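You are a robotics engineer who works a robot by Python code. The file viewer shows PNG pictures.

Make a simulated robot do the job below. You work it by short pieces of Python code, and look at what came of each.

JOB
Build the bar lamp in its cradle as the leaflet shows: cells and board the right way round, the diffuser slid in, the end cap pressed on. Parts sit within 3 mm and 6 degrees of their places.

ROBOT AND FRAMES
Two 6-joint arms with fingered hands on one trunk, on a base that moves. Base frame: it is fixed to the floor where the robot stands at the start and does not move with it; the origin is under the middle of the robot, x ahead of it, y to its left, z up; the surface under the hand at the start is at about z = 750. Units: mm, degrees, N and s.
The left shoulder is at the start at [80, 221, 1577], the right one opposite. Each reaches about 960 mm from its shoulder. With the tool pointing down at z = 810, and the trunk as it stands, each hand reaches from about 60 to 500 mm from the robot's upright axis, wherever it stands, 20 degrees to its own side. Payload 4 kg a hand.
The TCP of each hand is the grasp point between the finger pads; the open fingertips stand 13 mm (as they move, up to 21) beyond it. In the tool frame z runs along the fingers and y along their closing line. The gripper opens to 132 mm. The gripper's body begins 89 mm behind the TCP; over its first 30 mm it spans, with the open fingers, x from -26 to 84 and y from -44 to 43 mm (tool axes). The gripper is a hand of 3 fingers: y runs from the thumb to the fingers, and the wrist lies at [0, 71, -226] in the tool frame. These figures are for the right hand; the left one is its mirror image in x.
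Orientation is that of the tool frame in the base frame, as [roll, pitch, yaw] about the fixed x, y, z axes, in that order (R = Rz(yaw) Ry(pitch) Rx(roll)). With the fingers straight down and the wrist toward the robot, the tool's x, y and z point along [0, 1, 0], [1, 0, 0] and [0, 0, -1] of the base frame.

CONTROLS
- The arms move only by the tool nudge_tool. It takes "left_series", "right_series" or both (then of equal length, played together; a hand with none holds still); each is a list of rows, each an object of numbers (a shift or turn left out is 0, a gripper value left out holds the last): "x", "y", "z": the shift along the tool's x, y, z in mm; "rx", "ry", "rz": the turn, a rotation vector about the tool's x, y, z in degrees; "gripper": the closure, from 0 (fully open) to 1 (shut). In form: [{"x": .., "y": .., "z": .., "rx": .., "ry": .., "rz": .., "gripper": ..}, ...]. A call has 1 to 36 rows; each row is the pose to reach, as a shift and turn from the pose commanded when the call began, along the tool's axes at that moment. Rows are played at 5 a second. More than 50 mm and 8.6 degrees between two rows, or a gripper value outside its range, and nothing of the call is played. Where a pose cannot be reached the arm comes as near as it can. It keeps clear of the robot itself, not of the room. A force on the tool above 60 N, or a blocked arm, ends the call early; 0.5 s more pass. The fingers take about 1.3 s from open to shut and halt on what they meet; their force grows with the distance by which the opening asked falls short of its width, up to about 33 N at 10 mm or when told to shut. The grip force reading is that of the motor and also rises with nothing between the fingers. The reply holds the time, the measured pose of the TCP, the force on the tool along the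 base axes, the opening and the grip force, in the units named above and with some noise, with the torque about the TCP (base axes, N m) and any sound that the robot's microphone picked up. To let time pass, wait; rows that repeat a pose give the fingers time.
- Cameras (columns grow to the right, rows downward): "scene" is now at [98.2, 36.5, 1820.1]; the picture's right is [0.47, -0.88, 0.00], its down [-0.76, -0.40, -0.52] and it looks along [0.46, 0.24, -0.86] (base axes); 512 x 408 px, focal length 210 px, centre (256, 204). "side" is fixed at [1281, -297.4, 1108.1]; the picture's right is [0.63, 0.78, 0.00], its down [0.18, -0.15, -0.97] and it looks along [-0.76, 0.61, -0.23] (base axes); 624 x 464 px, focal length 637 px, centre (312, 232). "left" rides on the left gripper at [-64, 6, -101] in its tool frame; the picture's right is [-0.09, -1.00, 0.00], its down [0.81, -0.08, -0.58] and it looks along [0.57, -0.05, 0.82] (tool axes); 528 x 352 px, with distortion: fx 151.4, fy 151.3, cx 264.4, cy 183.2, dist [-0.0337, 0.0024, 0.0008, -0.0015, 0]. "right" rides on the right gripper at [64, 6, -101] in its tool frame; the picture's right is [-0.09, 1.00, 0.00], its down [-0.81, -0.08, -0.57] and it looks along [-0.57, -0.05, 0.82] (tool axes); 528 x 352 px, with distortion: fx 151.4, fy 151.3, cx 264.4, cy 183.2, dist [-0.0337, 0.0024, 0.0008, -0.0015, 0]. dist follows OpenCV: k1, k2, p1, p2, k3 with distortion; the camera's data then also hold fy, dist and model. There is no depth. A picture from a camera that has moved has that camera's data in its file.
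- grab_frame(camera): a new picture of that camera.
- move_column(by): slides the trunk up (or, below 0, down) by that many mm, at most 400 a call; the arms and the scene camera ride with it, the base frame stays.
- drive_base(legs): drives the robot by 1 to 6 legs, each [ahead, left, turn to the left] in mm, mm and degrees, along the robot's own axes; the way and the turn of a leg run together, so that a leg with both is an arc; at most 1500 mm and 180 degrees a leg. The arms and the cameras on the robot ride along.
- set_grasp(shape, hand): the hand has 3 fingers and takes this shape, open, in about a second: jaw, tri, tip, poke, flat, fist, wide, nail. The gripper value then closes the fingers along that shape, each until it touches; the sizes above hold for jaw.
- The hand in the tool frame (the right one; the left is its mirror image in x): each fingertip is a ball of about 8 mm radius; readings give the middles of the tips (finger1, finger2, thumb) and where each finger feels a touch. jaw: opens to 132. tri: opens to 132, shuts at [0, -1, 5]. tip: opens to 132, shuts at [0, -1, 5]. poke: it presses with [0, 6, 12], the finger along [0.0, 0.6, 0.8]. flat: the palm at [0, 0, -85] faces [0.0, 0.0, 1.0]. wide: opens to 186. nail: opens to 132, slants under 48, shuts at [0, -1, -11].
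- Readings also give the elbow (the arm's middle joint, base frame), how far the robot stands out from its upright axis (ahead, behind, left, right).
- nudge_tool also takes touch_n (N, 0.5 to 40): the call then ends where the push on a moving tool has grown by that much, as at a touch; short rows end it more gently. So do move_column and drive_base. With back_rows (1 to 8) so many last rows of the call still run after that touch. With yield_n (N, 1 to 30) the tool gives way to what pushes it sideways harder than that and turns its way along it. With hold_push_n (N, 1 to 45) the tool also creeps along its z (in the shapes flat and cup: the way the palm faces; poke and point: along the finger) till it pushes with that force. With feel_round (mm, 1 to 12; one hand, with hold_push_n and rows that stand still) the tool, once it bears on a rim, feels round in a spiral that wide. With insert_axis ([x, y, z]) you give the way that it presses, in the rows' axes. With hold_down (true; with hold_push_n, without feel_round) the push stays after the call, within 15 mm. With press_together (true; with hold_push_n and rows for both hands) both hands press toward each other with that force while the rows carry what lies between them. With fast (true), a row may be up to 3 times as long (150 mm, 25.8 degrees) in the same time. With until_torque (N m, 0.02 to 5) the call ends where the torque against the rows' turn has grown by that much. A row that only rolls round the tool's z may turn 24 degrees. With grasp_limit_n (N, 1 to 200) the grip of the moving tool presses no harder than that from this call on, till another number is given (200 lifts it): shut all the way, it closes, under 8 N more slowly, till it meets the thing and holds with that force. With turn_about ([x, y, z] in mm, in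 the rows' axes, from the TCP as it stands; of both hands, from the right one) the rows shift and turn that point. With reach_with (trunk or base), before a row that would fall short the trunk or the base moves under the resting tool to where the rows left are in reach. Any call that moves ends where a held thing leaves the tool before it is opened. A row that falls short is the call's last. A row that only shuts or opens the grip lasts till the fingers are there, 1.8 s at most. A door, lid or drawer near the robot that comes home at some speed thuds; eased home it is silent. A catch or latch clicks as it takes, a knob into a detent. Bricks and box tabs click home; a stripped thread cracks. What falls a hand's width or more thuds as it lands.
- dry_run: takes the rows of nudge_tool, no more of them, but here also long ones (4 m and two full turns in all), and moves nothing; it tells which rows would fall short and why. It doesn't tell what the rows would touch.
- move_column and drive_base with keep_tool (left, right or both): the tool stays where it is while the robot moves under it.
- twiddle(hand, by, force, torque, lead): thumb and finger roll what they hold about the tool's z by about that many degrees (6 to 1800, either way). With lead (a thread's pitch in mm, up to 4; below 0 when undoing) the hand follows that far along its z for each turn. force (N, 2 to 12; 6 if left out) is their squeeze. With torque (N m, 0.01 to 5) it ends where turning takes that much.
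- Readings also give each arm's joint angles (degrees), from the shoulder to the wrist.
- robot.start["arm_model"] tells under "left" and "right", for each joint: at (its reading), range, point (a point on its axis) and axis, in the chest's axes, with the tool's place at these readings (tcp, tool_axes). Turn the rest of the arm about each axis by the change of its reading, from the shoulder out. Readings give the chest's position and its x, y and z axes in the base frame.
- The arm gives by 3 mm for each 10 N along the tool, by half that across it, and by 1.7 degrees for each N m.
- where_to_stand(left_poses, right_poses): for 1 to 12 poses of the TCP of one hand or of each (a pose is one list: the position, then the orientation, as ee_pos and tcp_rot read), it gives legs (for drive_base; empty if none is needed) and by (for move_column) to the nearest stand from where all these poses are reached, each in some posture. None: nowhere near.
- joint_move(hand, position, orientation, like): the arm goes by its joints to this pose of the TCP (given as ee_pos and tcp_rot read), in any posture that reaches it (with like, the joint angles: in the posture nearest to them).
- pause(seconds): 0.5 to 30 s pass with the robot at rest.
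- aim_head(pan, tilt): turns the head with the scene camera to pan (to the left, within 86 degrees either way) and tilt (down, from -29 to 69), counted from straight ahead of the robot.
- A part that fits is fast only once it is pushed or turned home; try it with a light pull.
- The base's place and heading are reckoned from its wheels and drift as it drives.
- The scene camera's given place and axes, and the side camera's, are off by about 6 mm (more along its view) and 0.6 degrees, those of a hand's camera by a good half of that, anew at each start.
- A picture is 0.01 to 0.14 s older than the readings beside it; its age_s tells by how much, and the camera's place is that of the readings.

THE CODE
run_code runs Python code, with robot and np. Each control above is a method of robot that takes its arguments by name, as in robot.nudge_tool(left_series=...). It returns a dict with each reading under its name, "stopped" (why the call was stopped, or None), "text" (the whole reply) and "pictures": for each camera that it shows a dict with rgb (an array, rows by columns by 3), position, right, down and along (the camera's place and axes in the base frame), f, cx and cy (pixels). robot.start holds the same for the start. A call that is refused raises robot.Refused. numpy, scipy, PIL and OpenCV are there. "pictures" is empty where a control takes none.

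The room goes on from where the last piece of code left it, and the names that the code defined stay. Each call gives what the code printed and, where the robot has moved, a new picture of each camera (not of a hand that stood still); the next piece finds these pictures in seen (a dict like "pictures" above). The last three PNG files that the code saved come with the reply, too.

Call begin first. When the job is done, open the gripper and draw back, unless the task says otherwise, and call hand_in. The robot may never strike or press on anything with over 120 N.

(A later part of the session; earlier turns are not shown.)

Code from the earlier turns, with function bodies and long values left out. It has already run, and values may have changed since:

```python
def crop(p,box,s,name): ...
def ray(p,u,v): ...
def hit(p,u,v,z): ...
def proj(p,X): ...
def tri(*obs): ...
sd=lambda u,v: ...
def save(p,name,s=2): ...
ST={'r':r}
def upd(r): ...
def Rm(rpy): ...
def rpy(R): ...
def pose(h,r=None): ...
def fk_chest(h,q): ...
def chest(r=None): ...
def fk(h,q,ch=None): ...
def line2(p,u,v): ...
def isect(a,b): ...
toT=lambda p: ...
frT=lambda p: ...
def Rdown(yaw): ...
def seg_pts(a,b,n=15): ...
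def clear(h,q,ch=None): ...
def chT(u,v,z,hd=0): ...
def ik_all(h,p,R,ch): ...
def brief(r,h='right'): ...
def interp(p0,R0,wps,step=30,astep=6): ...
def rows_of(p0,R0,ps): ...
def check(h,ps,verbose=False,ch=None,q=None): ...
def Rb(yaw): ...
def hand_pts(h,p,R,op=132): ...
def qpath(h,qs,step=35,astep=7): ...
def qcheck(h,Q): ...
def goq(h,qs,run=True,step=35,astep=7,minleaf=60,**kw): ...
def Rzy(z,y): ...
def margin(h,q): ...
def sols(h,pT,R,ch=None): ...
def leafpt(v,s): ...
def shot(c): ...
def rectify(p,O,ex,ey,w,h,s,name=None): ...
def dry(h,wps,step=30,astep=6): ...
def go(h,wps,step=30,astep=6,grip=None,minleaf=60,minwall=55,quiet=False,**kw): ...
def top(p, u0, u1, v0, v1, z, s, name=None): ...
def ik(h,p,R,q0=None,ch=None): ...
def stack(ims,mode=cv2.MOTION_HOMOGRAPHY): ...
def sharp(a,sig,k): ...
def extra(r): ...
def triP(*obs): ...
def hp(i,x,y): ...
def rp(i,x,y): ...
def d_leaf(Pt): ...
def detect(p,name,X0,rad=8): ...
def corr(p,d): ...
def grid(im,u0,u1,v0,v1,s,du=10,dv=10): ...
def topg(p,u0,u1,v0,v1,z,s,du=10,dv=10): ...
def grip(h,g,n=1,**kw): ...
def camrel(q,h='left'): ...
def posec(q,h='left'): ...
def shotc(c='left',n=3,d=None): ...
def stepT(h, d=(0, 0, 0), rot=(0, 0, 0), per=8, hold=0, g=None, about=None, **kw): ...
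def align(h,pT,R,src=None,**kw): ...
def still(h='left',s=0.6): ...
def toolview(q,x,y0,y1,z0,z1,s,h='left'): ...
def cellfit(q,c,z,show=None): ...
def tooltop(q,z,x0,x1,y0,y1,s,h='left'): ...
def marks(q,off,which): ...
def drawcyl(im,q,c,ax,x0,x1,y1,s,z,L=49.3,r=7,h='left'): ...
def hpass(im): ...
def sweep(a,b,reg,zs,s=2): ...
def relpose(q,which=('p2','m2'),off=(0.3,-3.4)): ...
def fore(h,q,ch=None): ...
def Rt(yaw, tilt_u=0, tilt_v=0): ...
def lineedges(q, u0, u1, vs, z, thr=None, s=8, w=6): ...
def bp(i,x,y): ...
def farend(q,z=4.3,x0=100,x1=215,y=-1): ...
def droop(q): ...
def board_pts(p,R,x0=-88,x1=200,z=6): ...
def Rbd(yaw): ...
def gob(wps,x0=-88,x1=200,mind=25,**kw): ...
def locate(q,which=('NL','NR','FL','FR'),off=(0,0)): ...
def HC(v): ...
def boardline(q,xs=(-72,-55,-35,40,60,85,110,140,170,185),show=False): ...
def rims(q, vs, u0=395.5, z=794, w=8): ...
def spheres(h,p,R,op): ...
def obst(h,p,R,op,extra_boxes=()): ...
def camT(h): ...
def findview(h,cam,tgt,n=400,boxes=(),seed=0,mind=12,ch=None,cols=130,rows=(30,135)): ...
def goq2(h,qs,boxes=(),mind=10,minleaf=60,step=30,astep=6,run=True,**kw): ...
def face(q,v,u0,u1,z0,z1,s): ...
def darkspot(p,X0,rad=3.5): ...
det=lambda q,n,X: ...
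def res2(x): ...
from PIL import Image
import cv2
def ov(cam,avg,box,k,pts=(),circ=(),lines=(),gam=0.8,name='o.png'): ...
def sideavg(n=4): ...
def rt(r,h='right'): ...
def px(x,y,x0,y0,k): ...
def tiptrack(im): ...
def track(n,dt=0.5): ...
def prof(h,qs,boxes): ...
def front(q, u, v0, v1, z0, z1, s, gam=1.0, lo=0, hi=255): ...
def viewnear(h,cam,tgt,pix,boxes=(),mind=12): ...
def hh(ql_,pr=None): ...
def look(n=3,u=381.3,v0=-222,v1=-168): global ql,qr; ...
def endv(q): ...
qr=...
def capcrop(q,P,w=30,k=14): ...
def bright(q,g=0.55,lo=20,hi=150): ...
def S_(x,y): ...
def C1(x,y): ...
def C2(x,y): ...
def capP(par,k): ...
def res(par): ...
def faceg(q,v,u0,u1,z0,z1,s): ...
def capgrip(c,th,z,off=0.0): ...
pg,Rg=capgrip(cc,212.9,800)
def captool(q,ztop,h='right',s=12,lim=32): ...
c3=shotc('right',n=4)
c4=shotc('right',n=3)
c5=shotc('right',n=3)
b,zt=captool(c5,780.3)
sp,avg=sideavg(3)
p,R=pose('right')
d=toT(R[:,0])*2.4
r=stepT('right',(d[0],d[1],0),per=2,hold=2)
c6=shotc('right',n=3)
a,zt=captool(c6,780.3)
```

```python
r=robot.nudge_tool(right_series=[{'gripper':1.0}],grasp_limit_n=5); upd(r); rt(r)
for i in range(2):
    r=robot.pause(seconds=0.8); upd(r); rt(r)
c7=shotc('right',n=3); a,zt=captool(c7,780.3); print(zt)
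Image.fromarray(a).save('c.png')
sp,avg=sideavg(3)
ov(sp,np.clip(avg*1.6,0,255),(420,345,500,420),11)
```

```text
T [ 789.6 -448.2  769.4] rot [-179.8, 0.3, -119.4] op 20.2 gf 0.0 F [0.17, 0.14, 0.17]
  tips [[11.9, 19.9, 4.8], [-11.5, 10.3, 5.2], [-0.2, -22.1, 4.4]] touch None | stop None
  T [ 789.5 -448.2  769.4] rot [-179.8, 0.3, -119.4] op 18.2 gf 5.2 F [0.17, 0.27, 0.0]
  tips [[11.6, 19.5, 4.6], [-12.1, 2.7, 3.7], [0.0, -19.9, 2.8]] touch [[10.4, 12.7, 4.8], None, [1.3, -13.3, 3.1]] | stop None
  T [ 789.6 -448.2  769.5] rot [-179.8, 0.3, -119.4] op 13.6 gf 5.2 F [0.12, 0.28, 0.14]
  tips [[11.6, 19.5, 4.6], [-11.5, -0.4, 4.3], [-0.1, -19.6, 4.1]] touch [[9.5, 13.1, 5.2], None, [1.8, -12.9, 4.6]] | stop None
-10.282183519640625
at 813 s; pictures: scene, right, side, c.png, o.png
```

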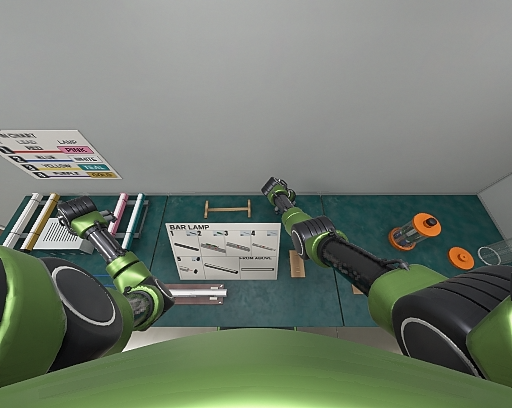

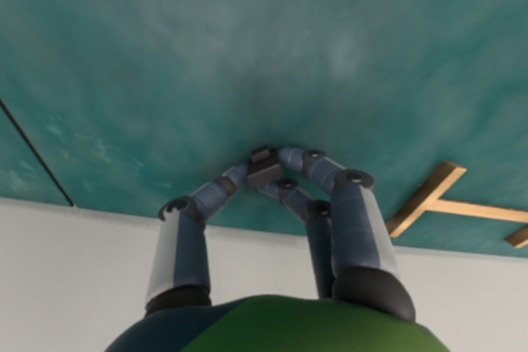

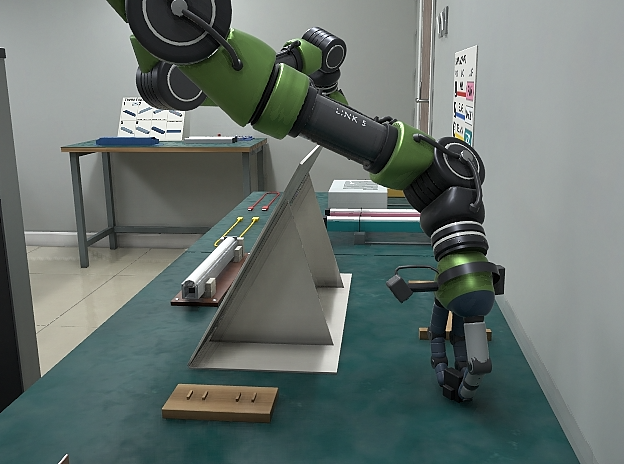

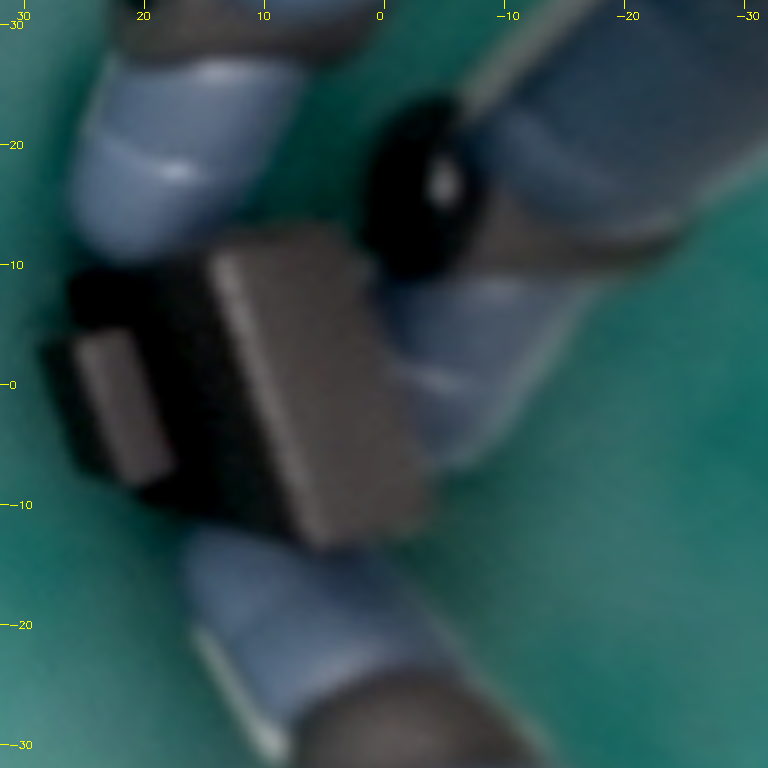

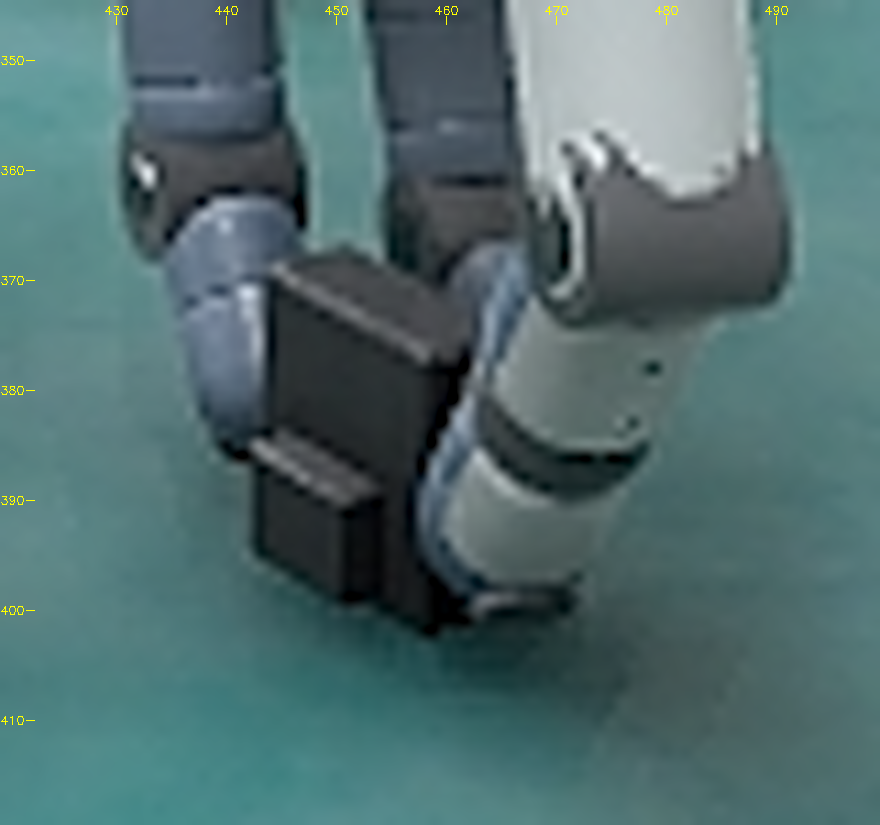

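```python
fr=[avg.copy()]; hc=[c7['rgb']]
r=stepT('right',(0,0,3.5),per=1,hold=2); rt(r)
sp,avg=sideavg(2); fr.append(avg.copy()); hc.append(shot('right')['rgb'])
for i in range(2):
    r=robot.pause(seconds=8); upd(r); rt(r)
    sp,avg=sideavg(2); fr.append(avg.copy()); hc.append(shot('right')['rgb'])
a=np.hstack([cv2.resize(x[358:408,435:475].astype(np.float32),None,fx=9,fy=9,interpolation=cv2.INTER_CUBIC) for x in fr])*1.7
b=np.hstack([cv2.resize(x[138:195,235:295].astype(np.float32),None,fx=6,fy=6,interpolation=cv2.INTER_CUBIC) for x in hc])*2
Image.fromarray(np.clip(np.vstack([a,b]),0,255).astype(np.uint8)).save('o.png')
```

```text
> left_mean force: [0.03, 0.06, -0.37]
  > right_mean force: [0.13, -0.15, -0.04]
  > right_touch: [[10.3, 12.7, 4.7], -, [2.0, -12.8, 4.4]]
  T [ 790.3 -448.4  774.9] rot [-179.8, 0.3, -119.5] op 13.6 gf 5.8 F [0.13, -0.15, -0.04]
  tips [[11.6, 19.5, 4.6], [-11.5, -0.4, 4.3], [-0.1, -19.6, 4.1]] touch [[10.3, 12.7, 4.7], None, [2.0, -12.8, 4.4]] | stop None
  T [ 790.2 -448.5  774.7] rot [-179.8, 0.3, -119.4] op 13.6 gf 5.0 F [0.02, 0.0, -0.12]
  tips [[11.6, 19.5, 4.6], [-11.5, -0.4, 4.3], [-0.1, -19.6, 4.1]] touch [[9.2, 13.5, 5.5], None, [2.8, -12.9, 3.8]] | stop None
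  T [ 790.2 -448.5  774.7] rot [-179.8, 0.3, -119.4] op 13.6 gf 4.7 F [0.01, 0.06, -0.11]
  tips [[11.6, 19.5, 4.6], [-11.5, -0.4, 4.3], [-0.1, -19.6, 4.1]] touch [[10.9, 13.5, 5.1], None, [1.6, -12.3, 4.5]] | stop None
at 831 s; pictures: scene, right, side, o.png
```

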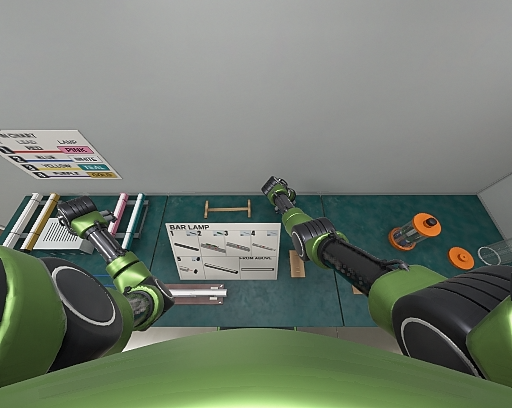

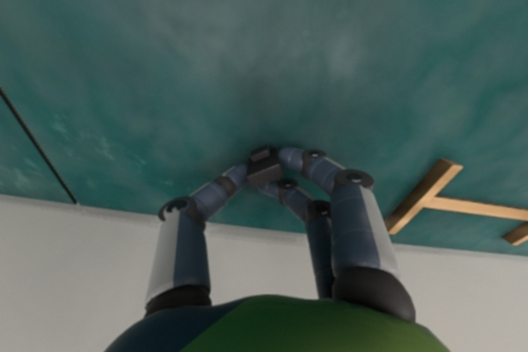

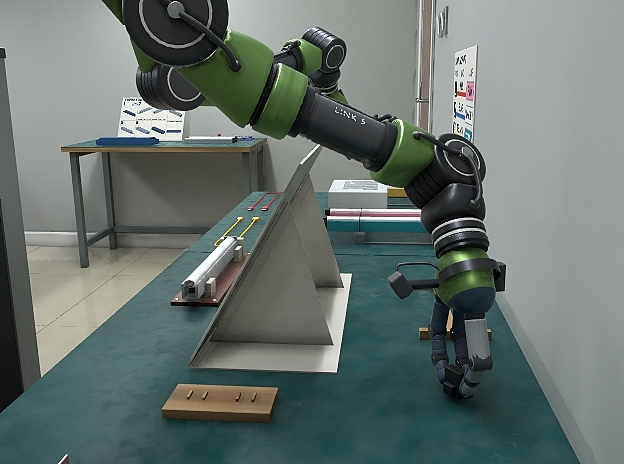

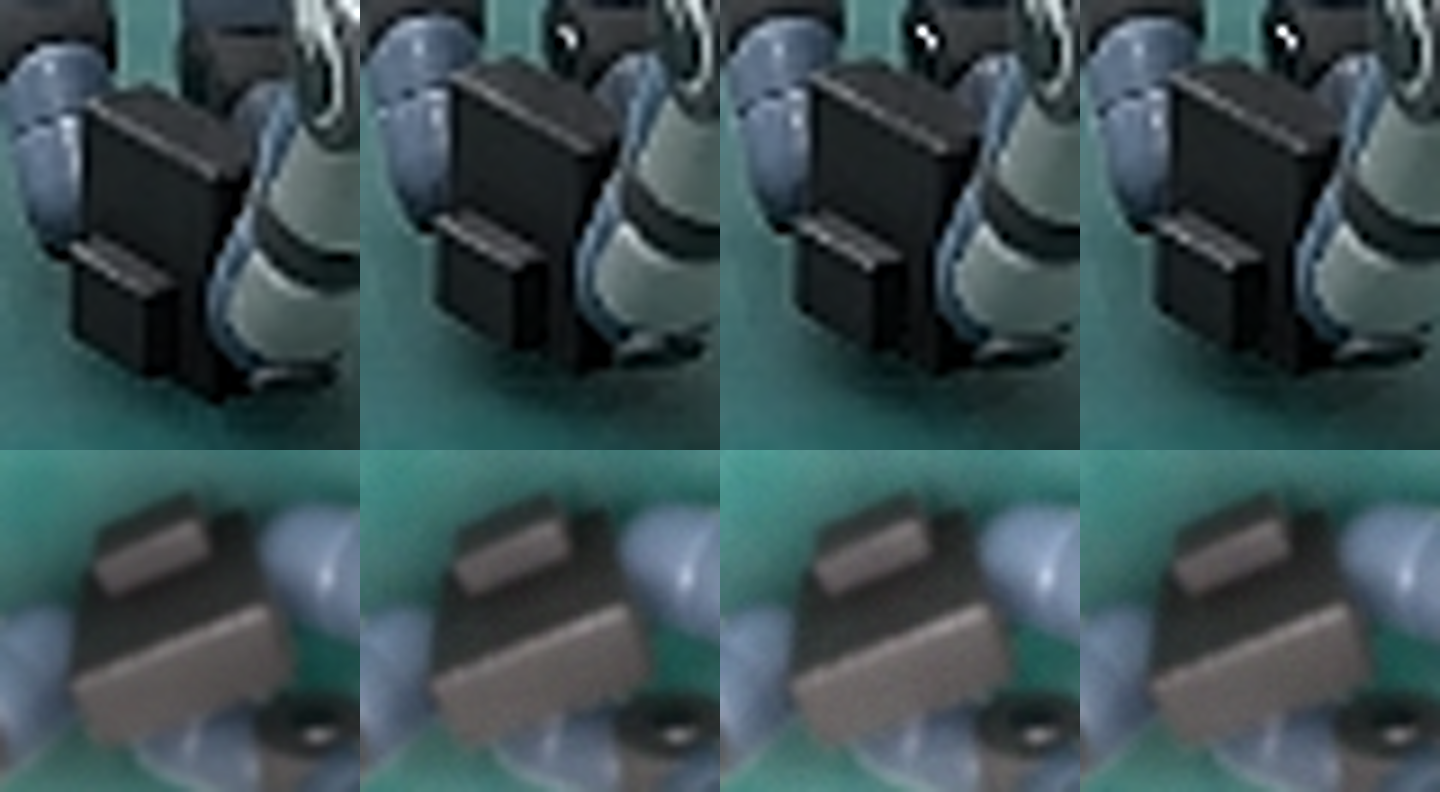

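```python
r=robot.move_column(by=70); upd(r); rt(r)
b0=toT(np.r_[r['robot x, y, heading'][:2],0]); print(b0,r['chest position'])
for bu,bv in ((-30,-309),(-30,-250),(-30,-380),(30,-309),(-80,-309)):
  for cz in (1450,1500,1550):
    ch=chT(bu,bv,cz); out=[]
    for tgt in ([393,-204,788],[393,-260,830],[393,-330,830]):
        qq,e=ik('right',frT(tgt),Rt(-16,0),[-40,10,0,60,-10,-100,30],ch); out.append((np.round(qq).astype(int).tolist(),round(e),round(margin('right',qq))))
    print(bu,bv,cz,out)
```

```text
T [ 790.2 -447.5  844.9] rot [-179.8, 0.3, -119.4] op 13.6 gf 4.6 F [-0.4, -0.3, 0.2]
  tips [[11.6, 19.5, 4.6], [-11.5, -0.4, 4.3], [-0.1, -19.6, 4.1]] touch [[10.3, 13.1, 4.8], None, [2.1, -13.1, 4.7]] | stop None
[ 187.67 -309.15    0.  ] [354.6, -80.9, 1548.2]
-30 -309 1450 [([-37, 24, 0, 54, 32, -103, 53], 0, 12), ([-31, 16, 0, 73, 31, -115, 54], 0, 0), ([-25, 10, 0, 79, 28, -115, 48], 25, 0)]
-30 -309 1500 [([-37, 30, 0, 35, 31, -92, 46], 0, 23), ([-31, 18, 0, 61, 30, -107, 49], 0, 8), ([-24, 12, 0, 70, 26, -112, 43], 0, 3)]
-30 -309 1550 [([-37, 37, 0, 12, 32, -77, 38], 18, 10), ([-31, 22, 0, 46, 28, -97, 43], 0, 18), ([-24, 15, 0, 56, 25, -103, 38], 0, 12)]
-30 -250 1450 [([-31, 17, 0, 64, 30, -108, 50], 0, 7), ([-26, 11, 0, 78, 29, -115, 49], 21, 0), ([-18, 5, 0, 82, 24, -115, 41], 43, 0)]
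-30 -250 1500 [([-31, 21, 0, 49, 28, -99, 44], 0, 16), ([-25, 13, 0, 69, 27, -112, 44], 0, 3), ([-17, 8, 0, 74, 22, -115, 36], 7, 0)]
-30 -250 1550 [([-31, 33, 0, 19, 28, -83, 35], 0, 17), ([-25, 16, 0, 55, 26, -102, 39], 0, 13), ([-16, 11, 0, 62, 21, -107, 32], 0, 8)]
-30 -380 1450 [([-43, 36, 0, 34, 33, -93, 53], 0, 22), ([-38, 23, 0, 62, 33, -108, 58], 0, 7), ([-31, 16, 0, 73, 31, -115, 54], 0, 0)]
-30 -380 1500 [([-43, 43, 0, 12, 34, -79, 45], 16, 10), ([-38, 26, 0, 48, 32, -99, 52], 0, 16), ([-31, 18, 0, 61, 30, -107, 49], 0, 8)]
-30 -380 1550 [([-43, 39, 0, 12, 34, -73, 42], 45, 10), ([-38, 36, 0, 21, 31, -85, 43], 0, 19), ([-31, 22, 0, 46, 28, -97, 43], 0, 18)]
30 -309 1450 [([-41, 15, 0, 68, 34, -104, 59], 0, 11), ([-35, 8, 0, 84, 34, -115, 60], 0, 0), ([-28, 0, 0, 90, 30, -115, 53], 24, 0)]
30 -309 1500 [([-41, 18, 0, 54, 33, -96, 53], 0, 19), ([-35, 9, 0, 74, 32, -108, 54], 0, 7), ([-27, 3, 0, 81, 28, -113, 48], 0, 2)]
30 -309 1550 [([-41, 26, 0, 32, 33, -83, 45], 0, 30), ([-35, 12, 0, 61, 31, -99, 49], 0, 16), ([-27, 5, 0, 69, 27, -105, 43], 0, 10)]
-80 -309 1450 [([-34, 34, 0, 36, 30, -98, 47], 0, 17), ([-28, 24, 0, 61, 29, -113, 49], 0, 2), ([-22, 19, 0, 67, 26, -115, 43], 18, 0)]
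-80 -309 1500 [([-34, 43, 0, 12, 29, -83, 38], 13, 10), ([-28, 27, 0, 47, 28, -104, 44], 0, 11), ([-21, 21, 0, 57, 24, -110, 39], 0, 5)]
-80 -309 1550 [([-34, 39, 0, 12, 30, -77, 36], 42, 10), ([-28, 41, 0, 12, 27, -85, 34], 0, 10), ([-21, 26, 0, 40, 23, -99, 34], 0, 16)]
at 832 s; pictures: scene, right, left, side
```

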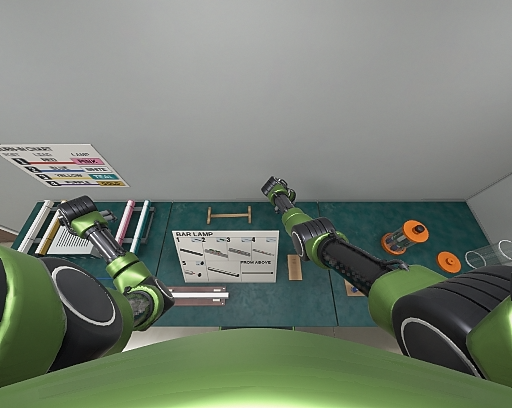

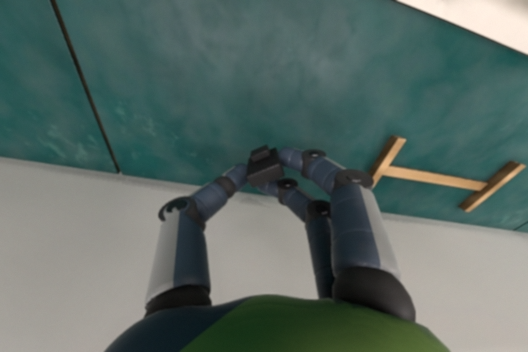

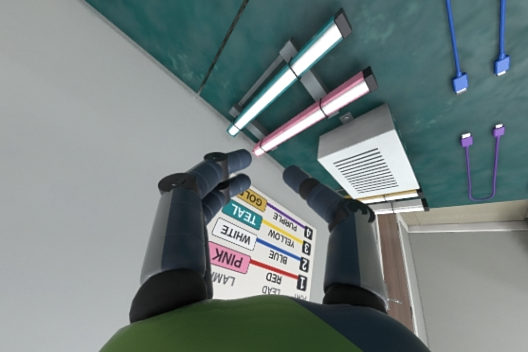

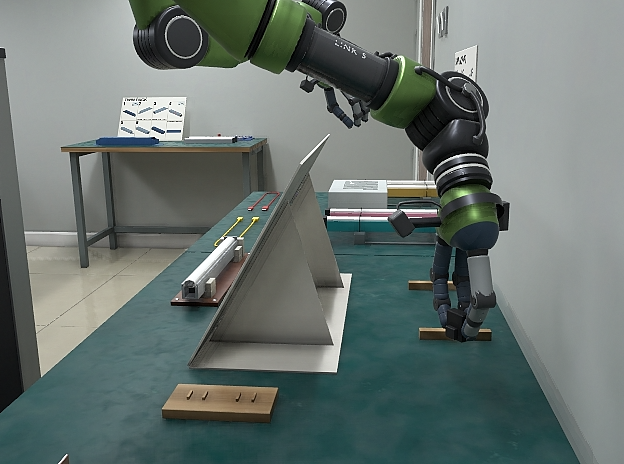

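```python
p,R=pose('right')
r=go('right',[(frT([780,-520,890]),R),(frT([680,-570,900]),R)],step=25,minwall=40,minleaf=70); rt(r)
if r['stopped'] is None:
    r=robot.drive_base(legs=[[-190,0,0],[0,25,0]]); upd(r); rt(r)
    print(toT(np.r_[r['robot x, y, heading'][:2],0]), r['robot x, y, heading'],r['chest position'],r['right_joint angles'])
```

```text
{'err': 0.0, 'leaf': 134, 'wall': 130, 'dq': 7, 'q': [-5.0, 2.0, 0.0, 86.0, -40.0, -81.0, -97.0], 'hleaf': 130, 'hu': 825}
right T [ 676.56 -571.34  896.6 ] rpyT [-179.8    0.3 -164.5] F [0.07 0.07 0.3 ] op 13.6 gf 5.1 q [-4.7, 1.5, 0.0, 86.5, -39.7, -80.7, -97.2] stop None
  > right_touch: [[9.7, 13.0, 4.8], -, [2.2, -12.6, 4.2]]
  T [ 676.6 -571.3  896.6] rot [-179.8, 0.3, -119.5] op 13.6 gf 5.1 F [0.0, 0.1, 0.3]
  tips [[11.6, 19.5, 4.6], [-11.5, -0.4, 4.3], [-0.1, -19.6, 4.1]] touch [[9.7, 13.0, 4.8], None, [2.2, -12.6, 4.2]] | stop None
  T [ 485.9 -542.2  899.4] rot [-179.8, 0.3, -119.4] op 13.6 gf 5.3 F [-0.8, -0.2, 0.1]
  tips [[11.6, 19.5, 4.6], [-11.5, -0.4, 4.3], [-0.1, -19.6, 4.1]] touch [[9.9, 13.1, 4.6], None, [2.1, -13.3, 3.5]] | stop None
[  -1.56 -279.73    0.  ] [196.7, -198.9, 44.5] [198.0, -198.1, 1548.2] [-4.7, 1.5, 0.0, 86.5, -39.7, -80.7, -97.2]
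at 838 s; pictures: scene, right, left, side
```

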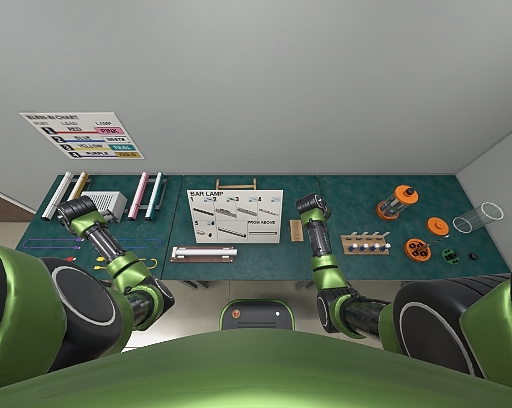

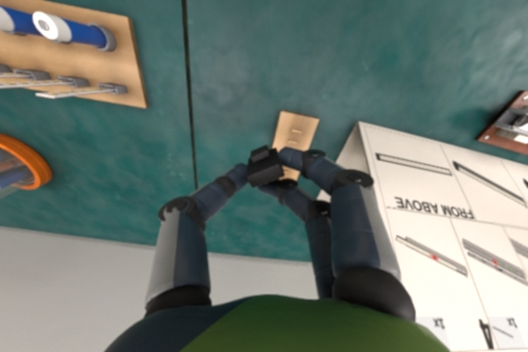

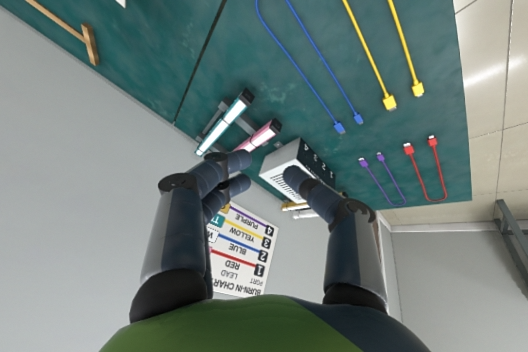

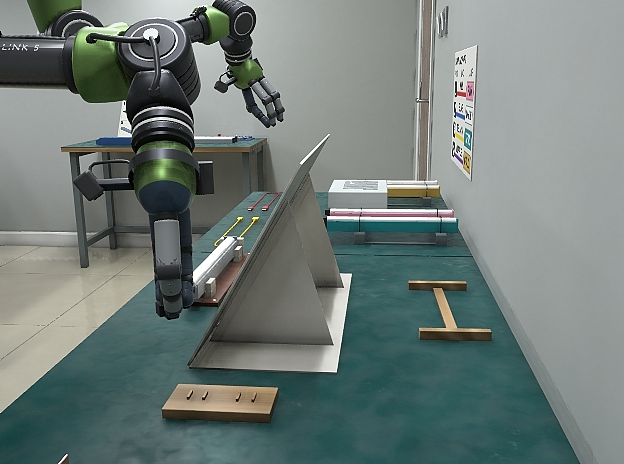

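```python
r=go('right',[(frT([385,-480,860]),Rt(105.5,0)),(frT([385,-320,805]),Rt(50,0)),(frT([392,-260,792]),Rt(-16,0))],step=25,astep=6,minwall=40,minleaf=70); rt(r)
r=robot.move_column(by=-15,keep_tool='right'); upd(r); rt(r); print(r['chest position'],r['right_joint angles'])
c8=shotc('right',n=3)
Image.fromarray(np.array(topg(c8,350,440,-290,-100,794,6))).save('c.png')
```

```text
{'err': 0.0, 'leaf': 126, 'wall': 449, 'dq': 7, 'q': [-31.0, 19.0, 0.0, 44.0, 28.0, -93.0, 40.0], 'hleaf': 44, 'hu': 503}
right T [ 393.58 -261.35  789.7 ] rpyT [-179.8    0.1   73.9] F [ 0.35 -0.07  0.9 ] op 14.7 gf 5.4 q [-30.6, 18.2, 0.0, 45.4, 27.7, -93.3, 40.3] stop None
  > right_touch: [[8.5, 13.2, 4.9], -, [2.4, -12.6, 4.5]]
  T [ 393.6 -261.3  789.7] rot [-179.8, 0.1, 118.9] op 14.7 gf 5.4 F [0.3, 0.2, 0.9]
  tips [[11.8, 17.9, 4.6], [-11.5, -0.4, 4.3], [-0.1, -19.6, 4.1]] touch [[8.5, 13.2, 4.9], None, [2.4, -12.6, 4.5]] | stop None
  T [ 393.5 -261.6  789.5] rot [-179.9, -0.1, 119.0] op 14.7 gf 5.3 F [-0.3, 0.7, -0.1]
  tips [[11.8, 17.9, 4.6], [-11.5, -0.4, 4.3], [-0.1, -19.6, 4.1]] touch [[9.8, 13.0, 4.5], None, [1.9, -12.1, 4.2]] | stop None
[199.3, -198.4, 1533.4] [-30.6, 16.3, 0.0, 51.0, 27.9, -96.6, 41.9]
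at 845 s; pictures: scene, right, left, side, c.png
```

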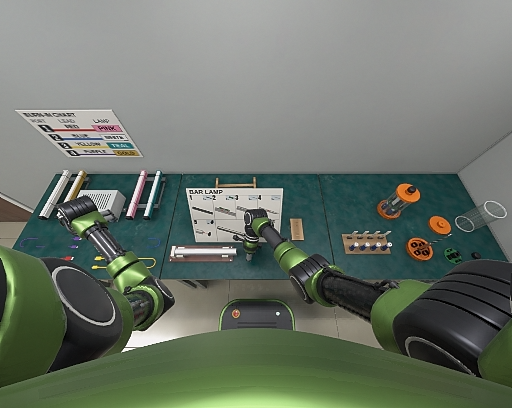

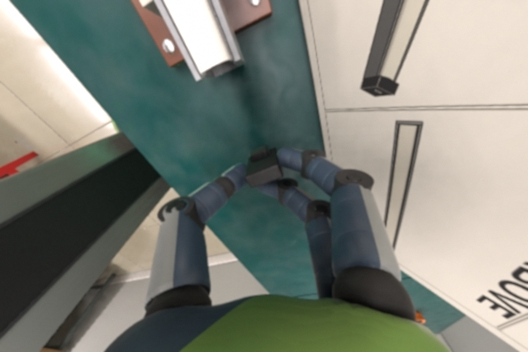

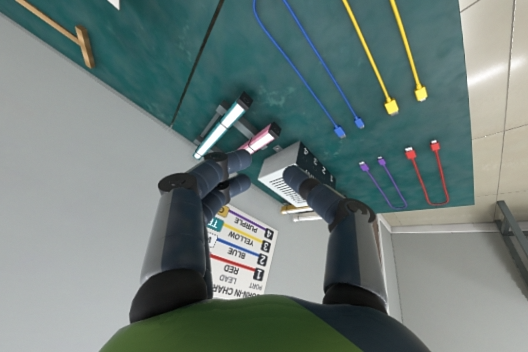

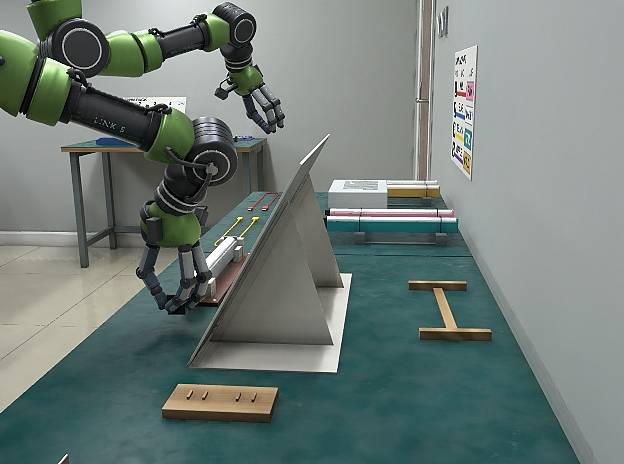

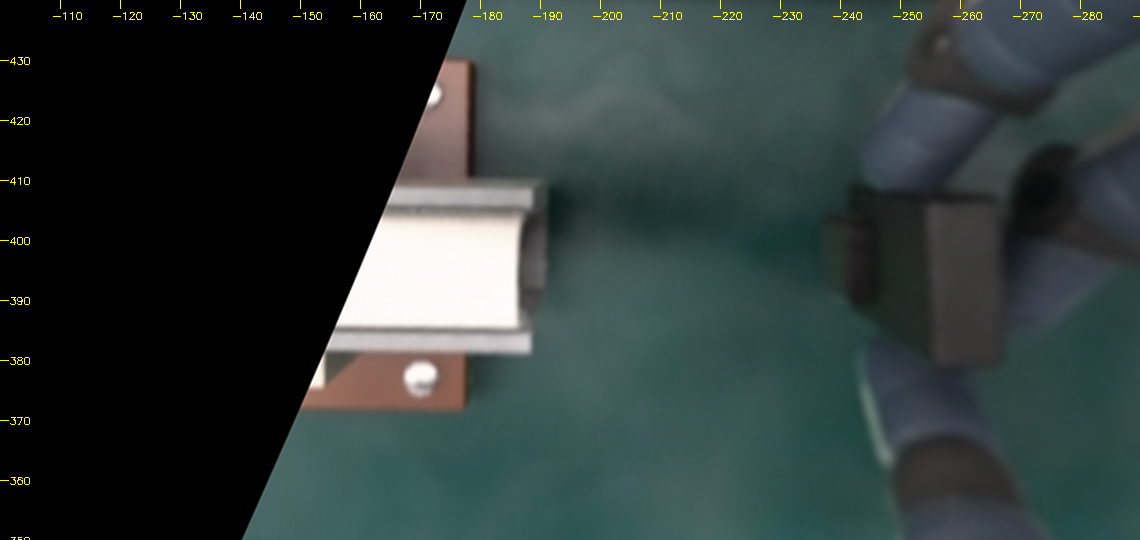

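```python
pr,Rr=pose('right'); prf=(frT([394,-199,788.5]),Rr)
LB=[((380,-190,780),(410,110,805))]
c=[]
for cam in ([300,-182,788.],[285,-180,790.],[305,-170,790.]):
    f=findview('left',np.array(cam),(383,-190,779),n=500,boxes=LB,cols=200,rows=(35,130),seed=4,mind=12)
    k=0
    for x in f:
        d=hh(x[1],prf)
        if d<20: continue
        print(len(c),cam,np.round(x[1]),np.round(toT(x[2])),'z',np.round(toT(x[3][:,2]),2),'o',round(x[4]),round(d)); c.append(x); k+=1
        if k>=5: break
print(ST['r']['left_joint angles'])
```

```text
[44.9, 8.1, 0.0, 98.1, -25.0, -82.3, -88.0]
at 845 s; pictures: none, as the robot has not moved
```

```python
c=[]
for cam in ([300,-170,805.],[290,-150,800.],[300,-130,800.],[310,-100,800.],[270,-180,810.]):
    f=findview('left',np.array(cam),(383,-192,779),n=400,boxes=LB,cols=210,rows=(30,135),seed=5,mind=10)
    k=0; print(cam,len(f),[round(hh(x[1],prf)) for x in f][:20])
    for x in f:
        d=hh(x[1],prf)
        if d<15: continue
        print(len(c),cam,np.round(x[1]),np.round(toT(x[2])),'z',np.round(toT(x[3][:,2]),2),'o',round(x[4]),round(d)); c.append(x); k+=1
        if k>=4: break
```

```text
[300, -170, 805.0] 14 [-54, -44, -22, -13, -14, -18, -24, -6, -16, -6, -14, -15, -10, -16]
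[290, -150, 800.0] 13 [-16, -28, -10, 4, -17, 0, -17, -3, -17, -16, -22, -23, 0]
[300, -130, 800.0] 14 [-13, -7, -37, -14, -8, -12, -10, -22, -12, -22, -8, -10, -21, -12]
[310, -100, 800.0] 27 [-16, -11, -10, -6, -1, -3, 1, 0, 5, 5, -1, 5, -6, 9, 1, -6, -4, 15, -7, 9]
[270, -180, 810.0] 17 [-7, -17, -24, -19, -23, -14, -4, -16, -29, -9, -16, -13, -16, -27, -5, -6, -11]
at 845 s; pictures: none, as the robot has not moved
```

```python
c=[]
for cam in ([240,-180,795.],[220,-175,790.],[260,-150,795.],[270,-240,795.]):
    f=findview('left',np.array(cam),(383,-192,779),n=500,boxes=LB,cols=210,rows=(30,135),seed=6,mind=10)
    k=0; print(cam,len(f),[round(hh(x[1],prf)) for x in f][:20])
    for x in f:
        d=hh(x[1],prf)
        if d<18: continue
        print(len(c),cam,np.round(x[1]),np.round(toT(x[2])),'z',np.round(toT(x[3][:,2]),2),'o',round(x[4]),round(d)); c.append(x); k+=1
        if k>=4: break
```

```text
[240, -180, 795.0] 35 [17, 12, 15, 4, 19, 12, 4, 4, 15, 8, -7, -7, -18, 2, 10, 0, 0, 1, 12, 13]
0 [240, -180, 795.0] [-63. -13.   0.  64. -42. -95.  64.] [330. -97. 816.] z [ 0.87  0.39 -0.29] o 20 19
1 [240, -180, 795.0] [-71. -13.   0.  39.  91.  71. -54.] [ 338. -128.  850.] z [ 0.94 -0.1   0.33] o 17 26
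2 [240, -180, 795.0] [ -78.  -13.    0.   47.   76.   87. -145.] [ 319. -264.  841.] z [ 0.76 -0.62 -0.17] o 21 20
3 [240, -180, 795.0] [ -81.   -3.    0.   33.   84.   98. -160.] [ 333. -259.  820.] z [ 0.88 -0.39 -0.28] o 22 21
[220, -175, 790.0] 31 [28, 32, 10, 22, 30, -11, -14, 36, 30, 21, 5, 12, 33, 12, 24, 23, 21, 22, 22, 29]
4 [220, -175, 790.0] [-60. -13.   0.  66. -36. -96.  51.] [313. -93. 792.] z [ 0.79  0.4  -0.47] o 15 28
5 [220, -175, 790.0] [ -60.  -10.    0.   62.  -34. -102.   53.] [306. -85. 797.] z [ 0.74  0.5  -0.45] o 15 32
6 [220, -175, 790.0] [-63. -13.   0.  64. -40. -98.  52.] [ 319. -100.  802.] z [ 0.84  0.37 -0.41] o 15 22
7 [220, -175, 790.0] [ -61.   -5.    0.   54.  -35. -110.   51.] [304. -85. 808.] z [ 0.7   0.59 -0.4 ] o 15 30
[260, -150, 795.0] 19 [-12, -12, 8, -5, -4, -7, -14, -13, -8, 5, -7, -9, -16, -16, -2, -6, 13, -1, -9]
[270, -240, 795.0] 68 [-11, -12, 0, -13, -5, -1, -11, 6, -5, -6, 1, -16, -6, -2, -4, 0, 2, -12, -13, 4]
at 845 s; pictures: none, as the robot has not moved
```

```python
qt=c[5][1]; pt,Rt_=fk('left',qt)[:2]
qa,e=ik('left',pt+frT([0,60,50]),Rt_,qt); print(np.round(qa),e)
qs=[np.array([0,-10,0,92,-35,-90,-15.]),qa,qt]
Q=qpath('left',qs,30,6); print([round(hh(q)) for q in Q]); print([round(obst('left',*fk('left',q)[:2],27,LB)) for q in Q]); print(np.round(np.min(Q,0)))
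if min(hh(q) for q in Q)>25:
    r=goq2('left',qs,boxes=LB,mind=12); rt(r)
    ql=shotc('left',n=5); print(toT(ql['position']))
    Image.fromarray(front(ql,381.3,-285,-165,755,815,10,gam=0.7)).save('l.png')
```

```text
[ -50.  -23.    0.   82.  -43. -103.   41.] 2.5528752893105655e-12
[419, 390, 361, 333, 306, 279, 254, 229, 205, 183, 162, 144, 128, 114, 96, 83, 69, 62, 65, 77, 89, 106, 125, 113, 102, 84]
[227, 207, 181, 156, 132, 110, 91, 72, 57, 44, 35, 31, 34, 38, 34, 26, 20, 17, 14, 20, 32, 45, 57, 45, 29, 15]
[ -60.  -23.    0.   62.  -43. -103.  -83.]
n 26 obst 14 arm [186 483]
left T [308.79 -83.65 793.9 ] rpyT [151.4 -59.1  66.8] F [ 0.   -0.14  0.7 ] op 27.0 gf 0.0 q [-59.8, -10.0, 0.0, 61.2, -34.3, -101.8, 52.9] stop None
  > right_touch: [[10.5, 12.7, 4.8], -, [1.7, -13.2, 4.1]]
  T [ 393.2 -261.8  790.3] rot [-179.9, -0.1, 119.0] op 14.7 gf 4.7 F [-0.2, -0.5, 0.0]
  tips [[11.8, 17.9, 4.6], [-11.5, -0.4, 4.3], [-0.1, -19.6, 4.1]] touch [[10.5, 12.7, 4.8], None, [1.7, -13.2, 4.1]] | stop None
[ 223.52 -173.64  787.36]
at 852 s; pictures: scene, left, side, l.png
```

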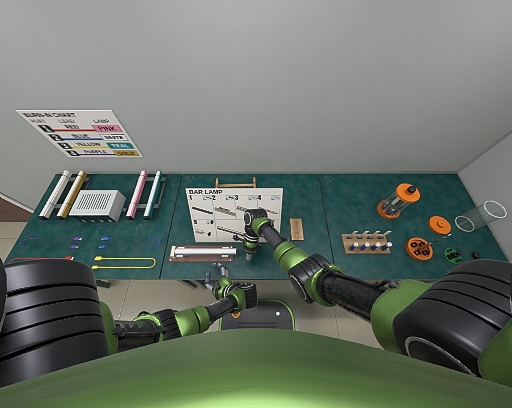

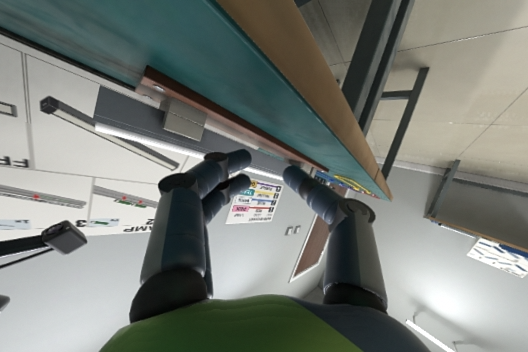

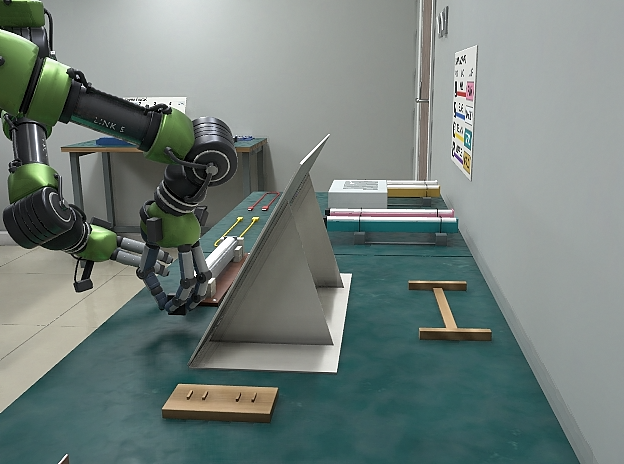

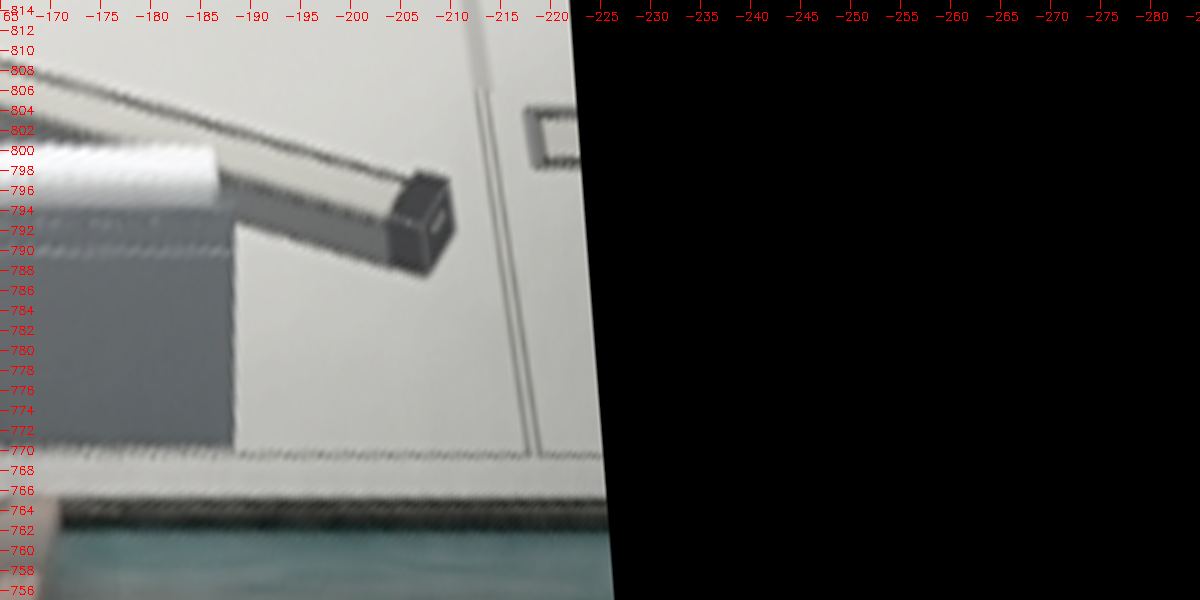

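```python
r=stepT('right',(0.3,48,0),rot=(0,0,-2.0),per=8,hold=2); rt(r)
def look2(n=4,z=794):
    global ql,qr
    ql=shotc('left',n=n); qr=shotc('right',n=n)
    a=front(ql,381.3,-224,-176,762,808,16,gam=0.6)
    b=np.array(topg(bright(qr,0.7,10,230),372,418,-228,-176,z,16,du=5,dv=5))
    Image.fromarray(np.hstack([a,b[:a.shape[0]]])).save('l.png')
    print('camL',np.round(toT(ql['position']),1),'camR',np.round(toT(qr['position']),1))
look2()
```

```text
> left_mean force: [-0.01, 0.24, 0.5]
  > right_mean force: [-0.13, -0.06, -0.34]
  > right_touch: [[10.1, 13.0, 4.6], -, [2.1, -13.3, 4.3]]
  T [ 393.4 -214.7  788.6] rot [179.8, -0.4, 117.0] op 14.2 gf 5.4 F [-0.13, -0.06, -0.34]
  tips [[12.3, 18.0, 6.1], [-11.5, -0.4, 4.3], [-0.6, -20.5, 3.6]] touch [[10.1, 13.0, 4.6], None, [2.1, -13.3, 4.3]] | stop None
camL [ 223.4 -173.4  787.3] camR [ 416.9 -154.6  894.6]
at 856 s; pictures: scene, right, side, l.png
```

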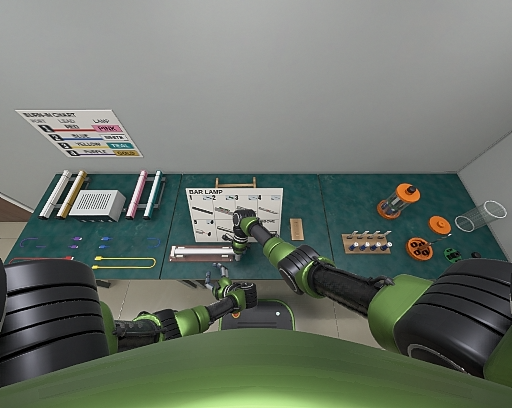

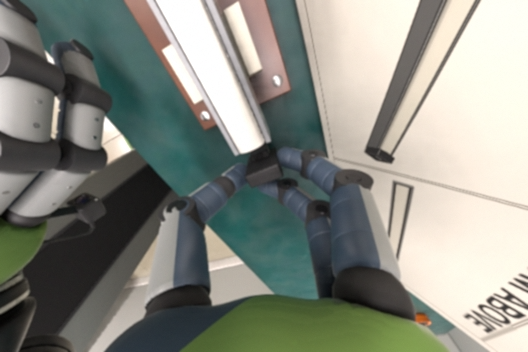

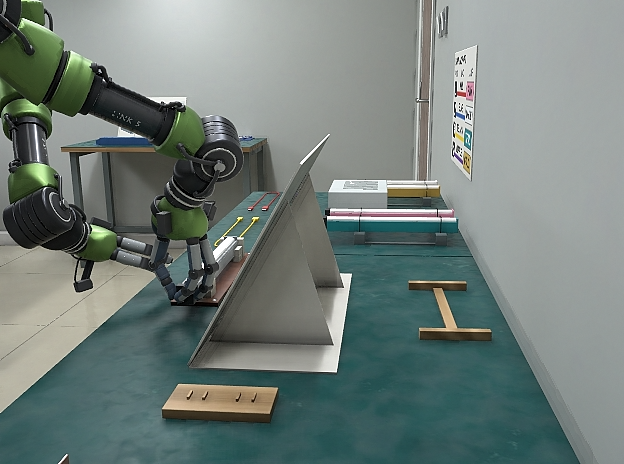

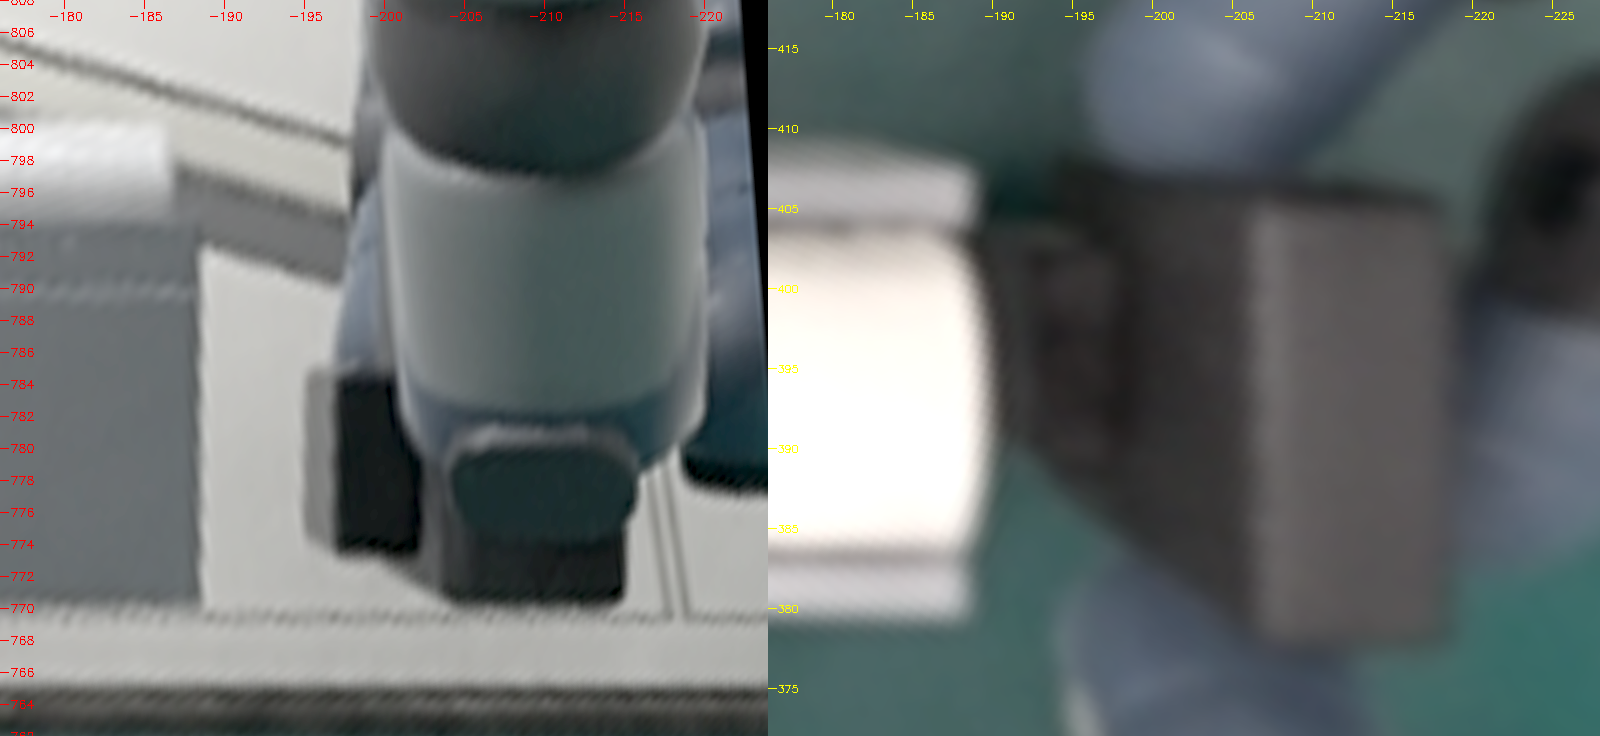

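```python
p,R=pose('right'); cen=toT(p+R@np.array([5.5,0,4.5]))
r=stepT('right',(0.2,7,0.2),rot=(0,0,-1.2),per=2,hold=1,about=cen)
r=stepT('right',(0,6.0,0),per=0.6,hold=2,touch_n=3); rt(r)
look2()
```

```text
> right_touch: [[9.9, 13.4, 4.0], -, [2.0, -13.1, 3.5]]
  > left_mean force: [0.01, -0.13, -0.03]
  > right_mean force: [-0.35, -1.04, 0.05]
  > right_touch: [[10.4, 11.8, 5.1], -, [1.8, -14.5, 4.4]]
  T [ 393.8 -199.9  790.9] rot [180.0, 0.0, 115.6] op 14.4 gf 4.5 F [-0.35, -1.04, 0.05]
  tips [[12.3, 18.0, 6.1], [-11.5, -0.4, 4.3], [-0.6, -20.5, 3.6]] touch [[10.4, 11.8, 5.1], None, [1.8, -14.5, 4.4]] | stop None
camL [ 223.5 -173.4  787.3] camR [ 421.3 -140.1  895.6]
at 861 s; pictures: scene, right, side, l.png
```

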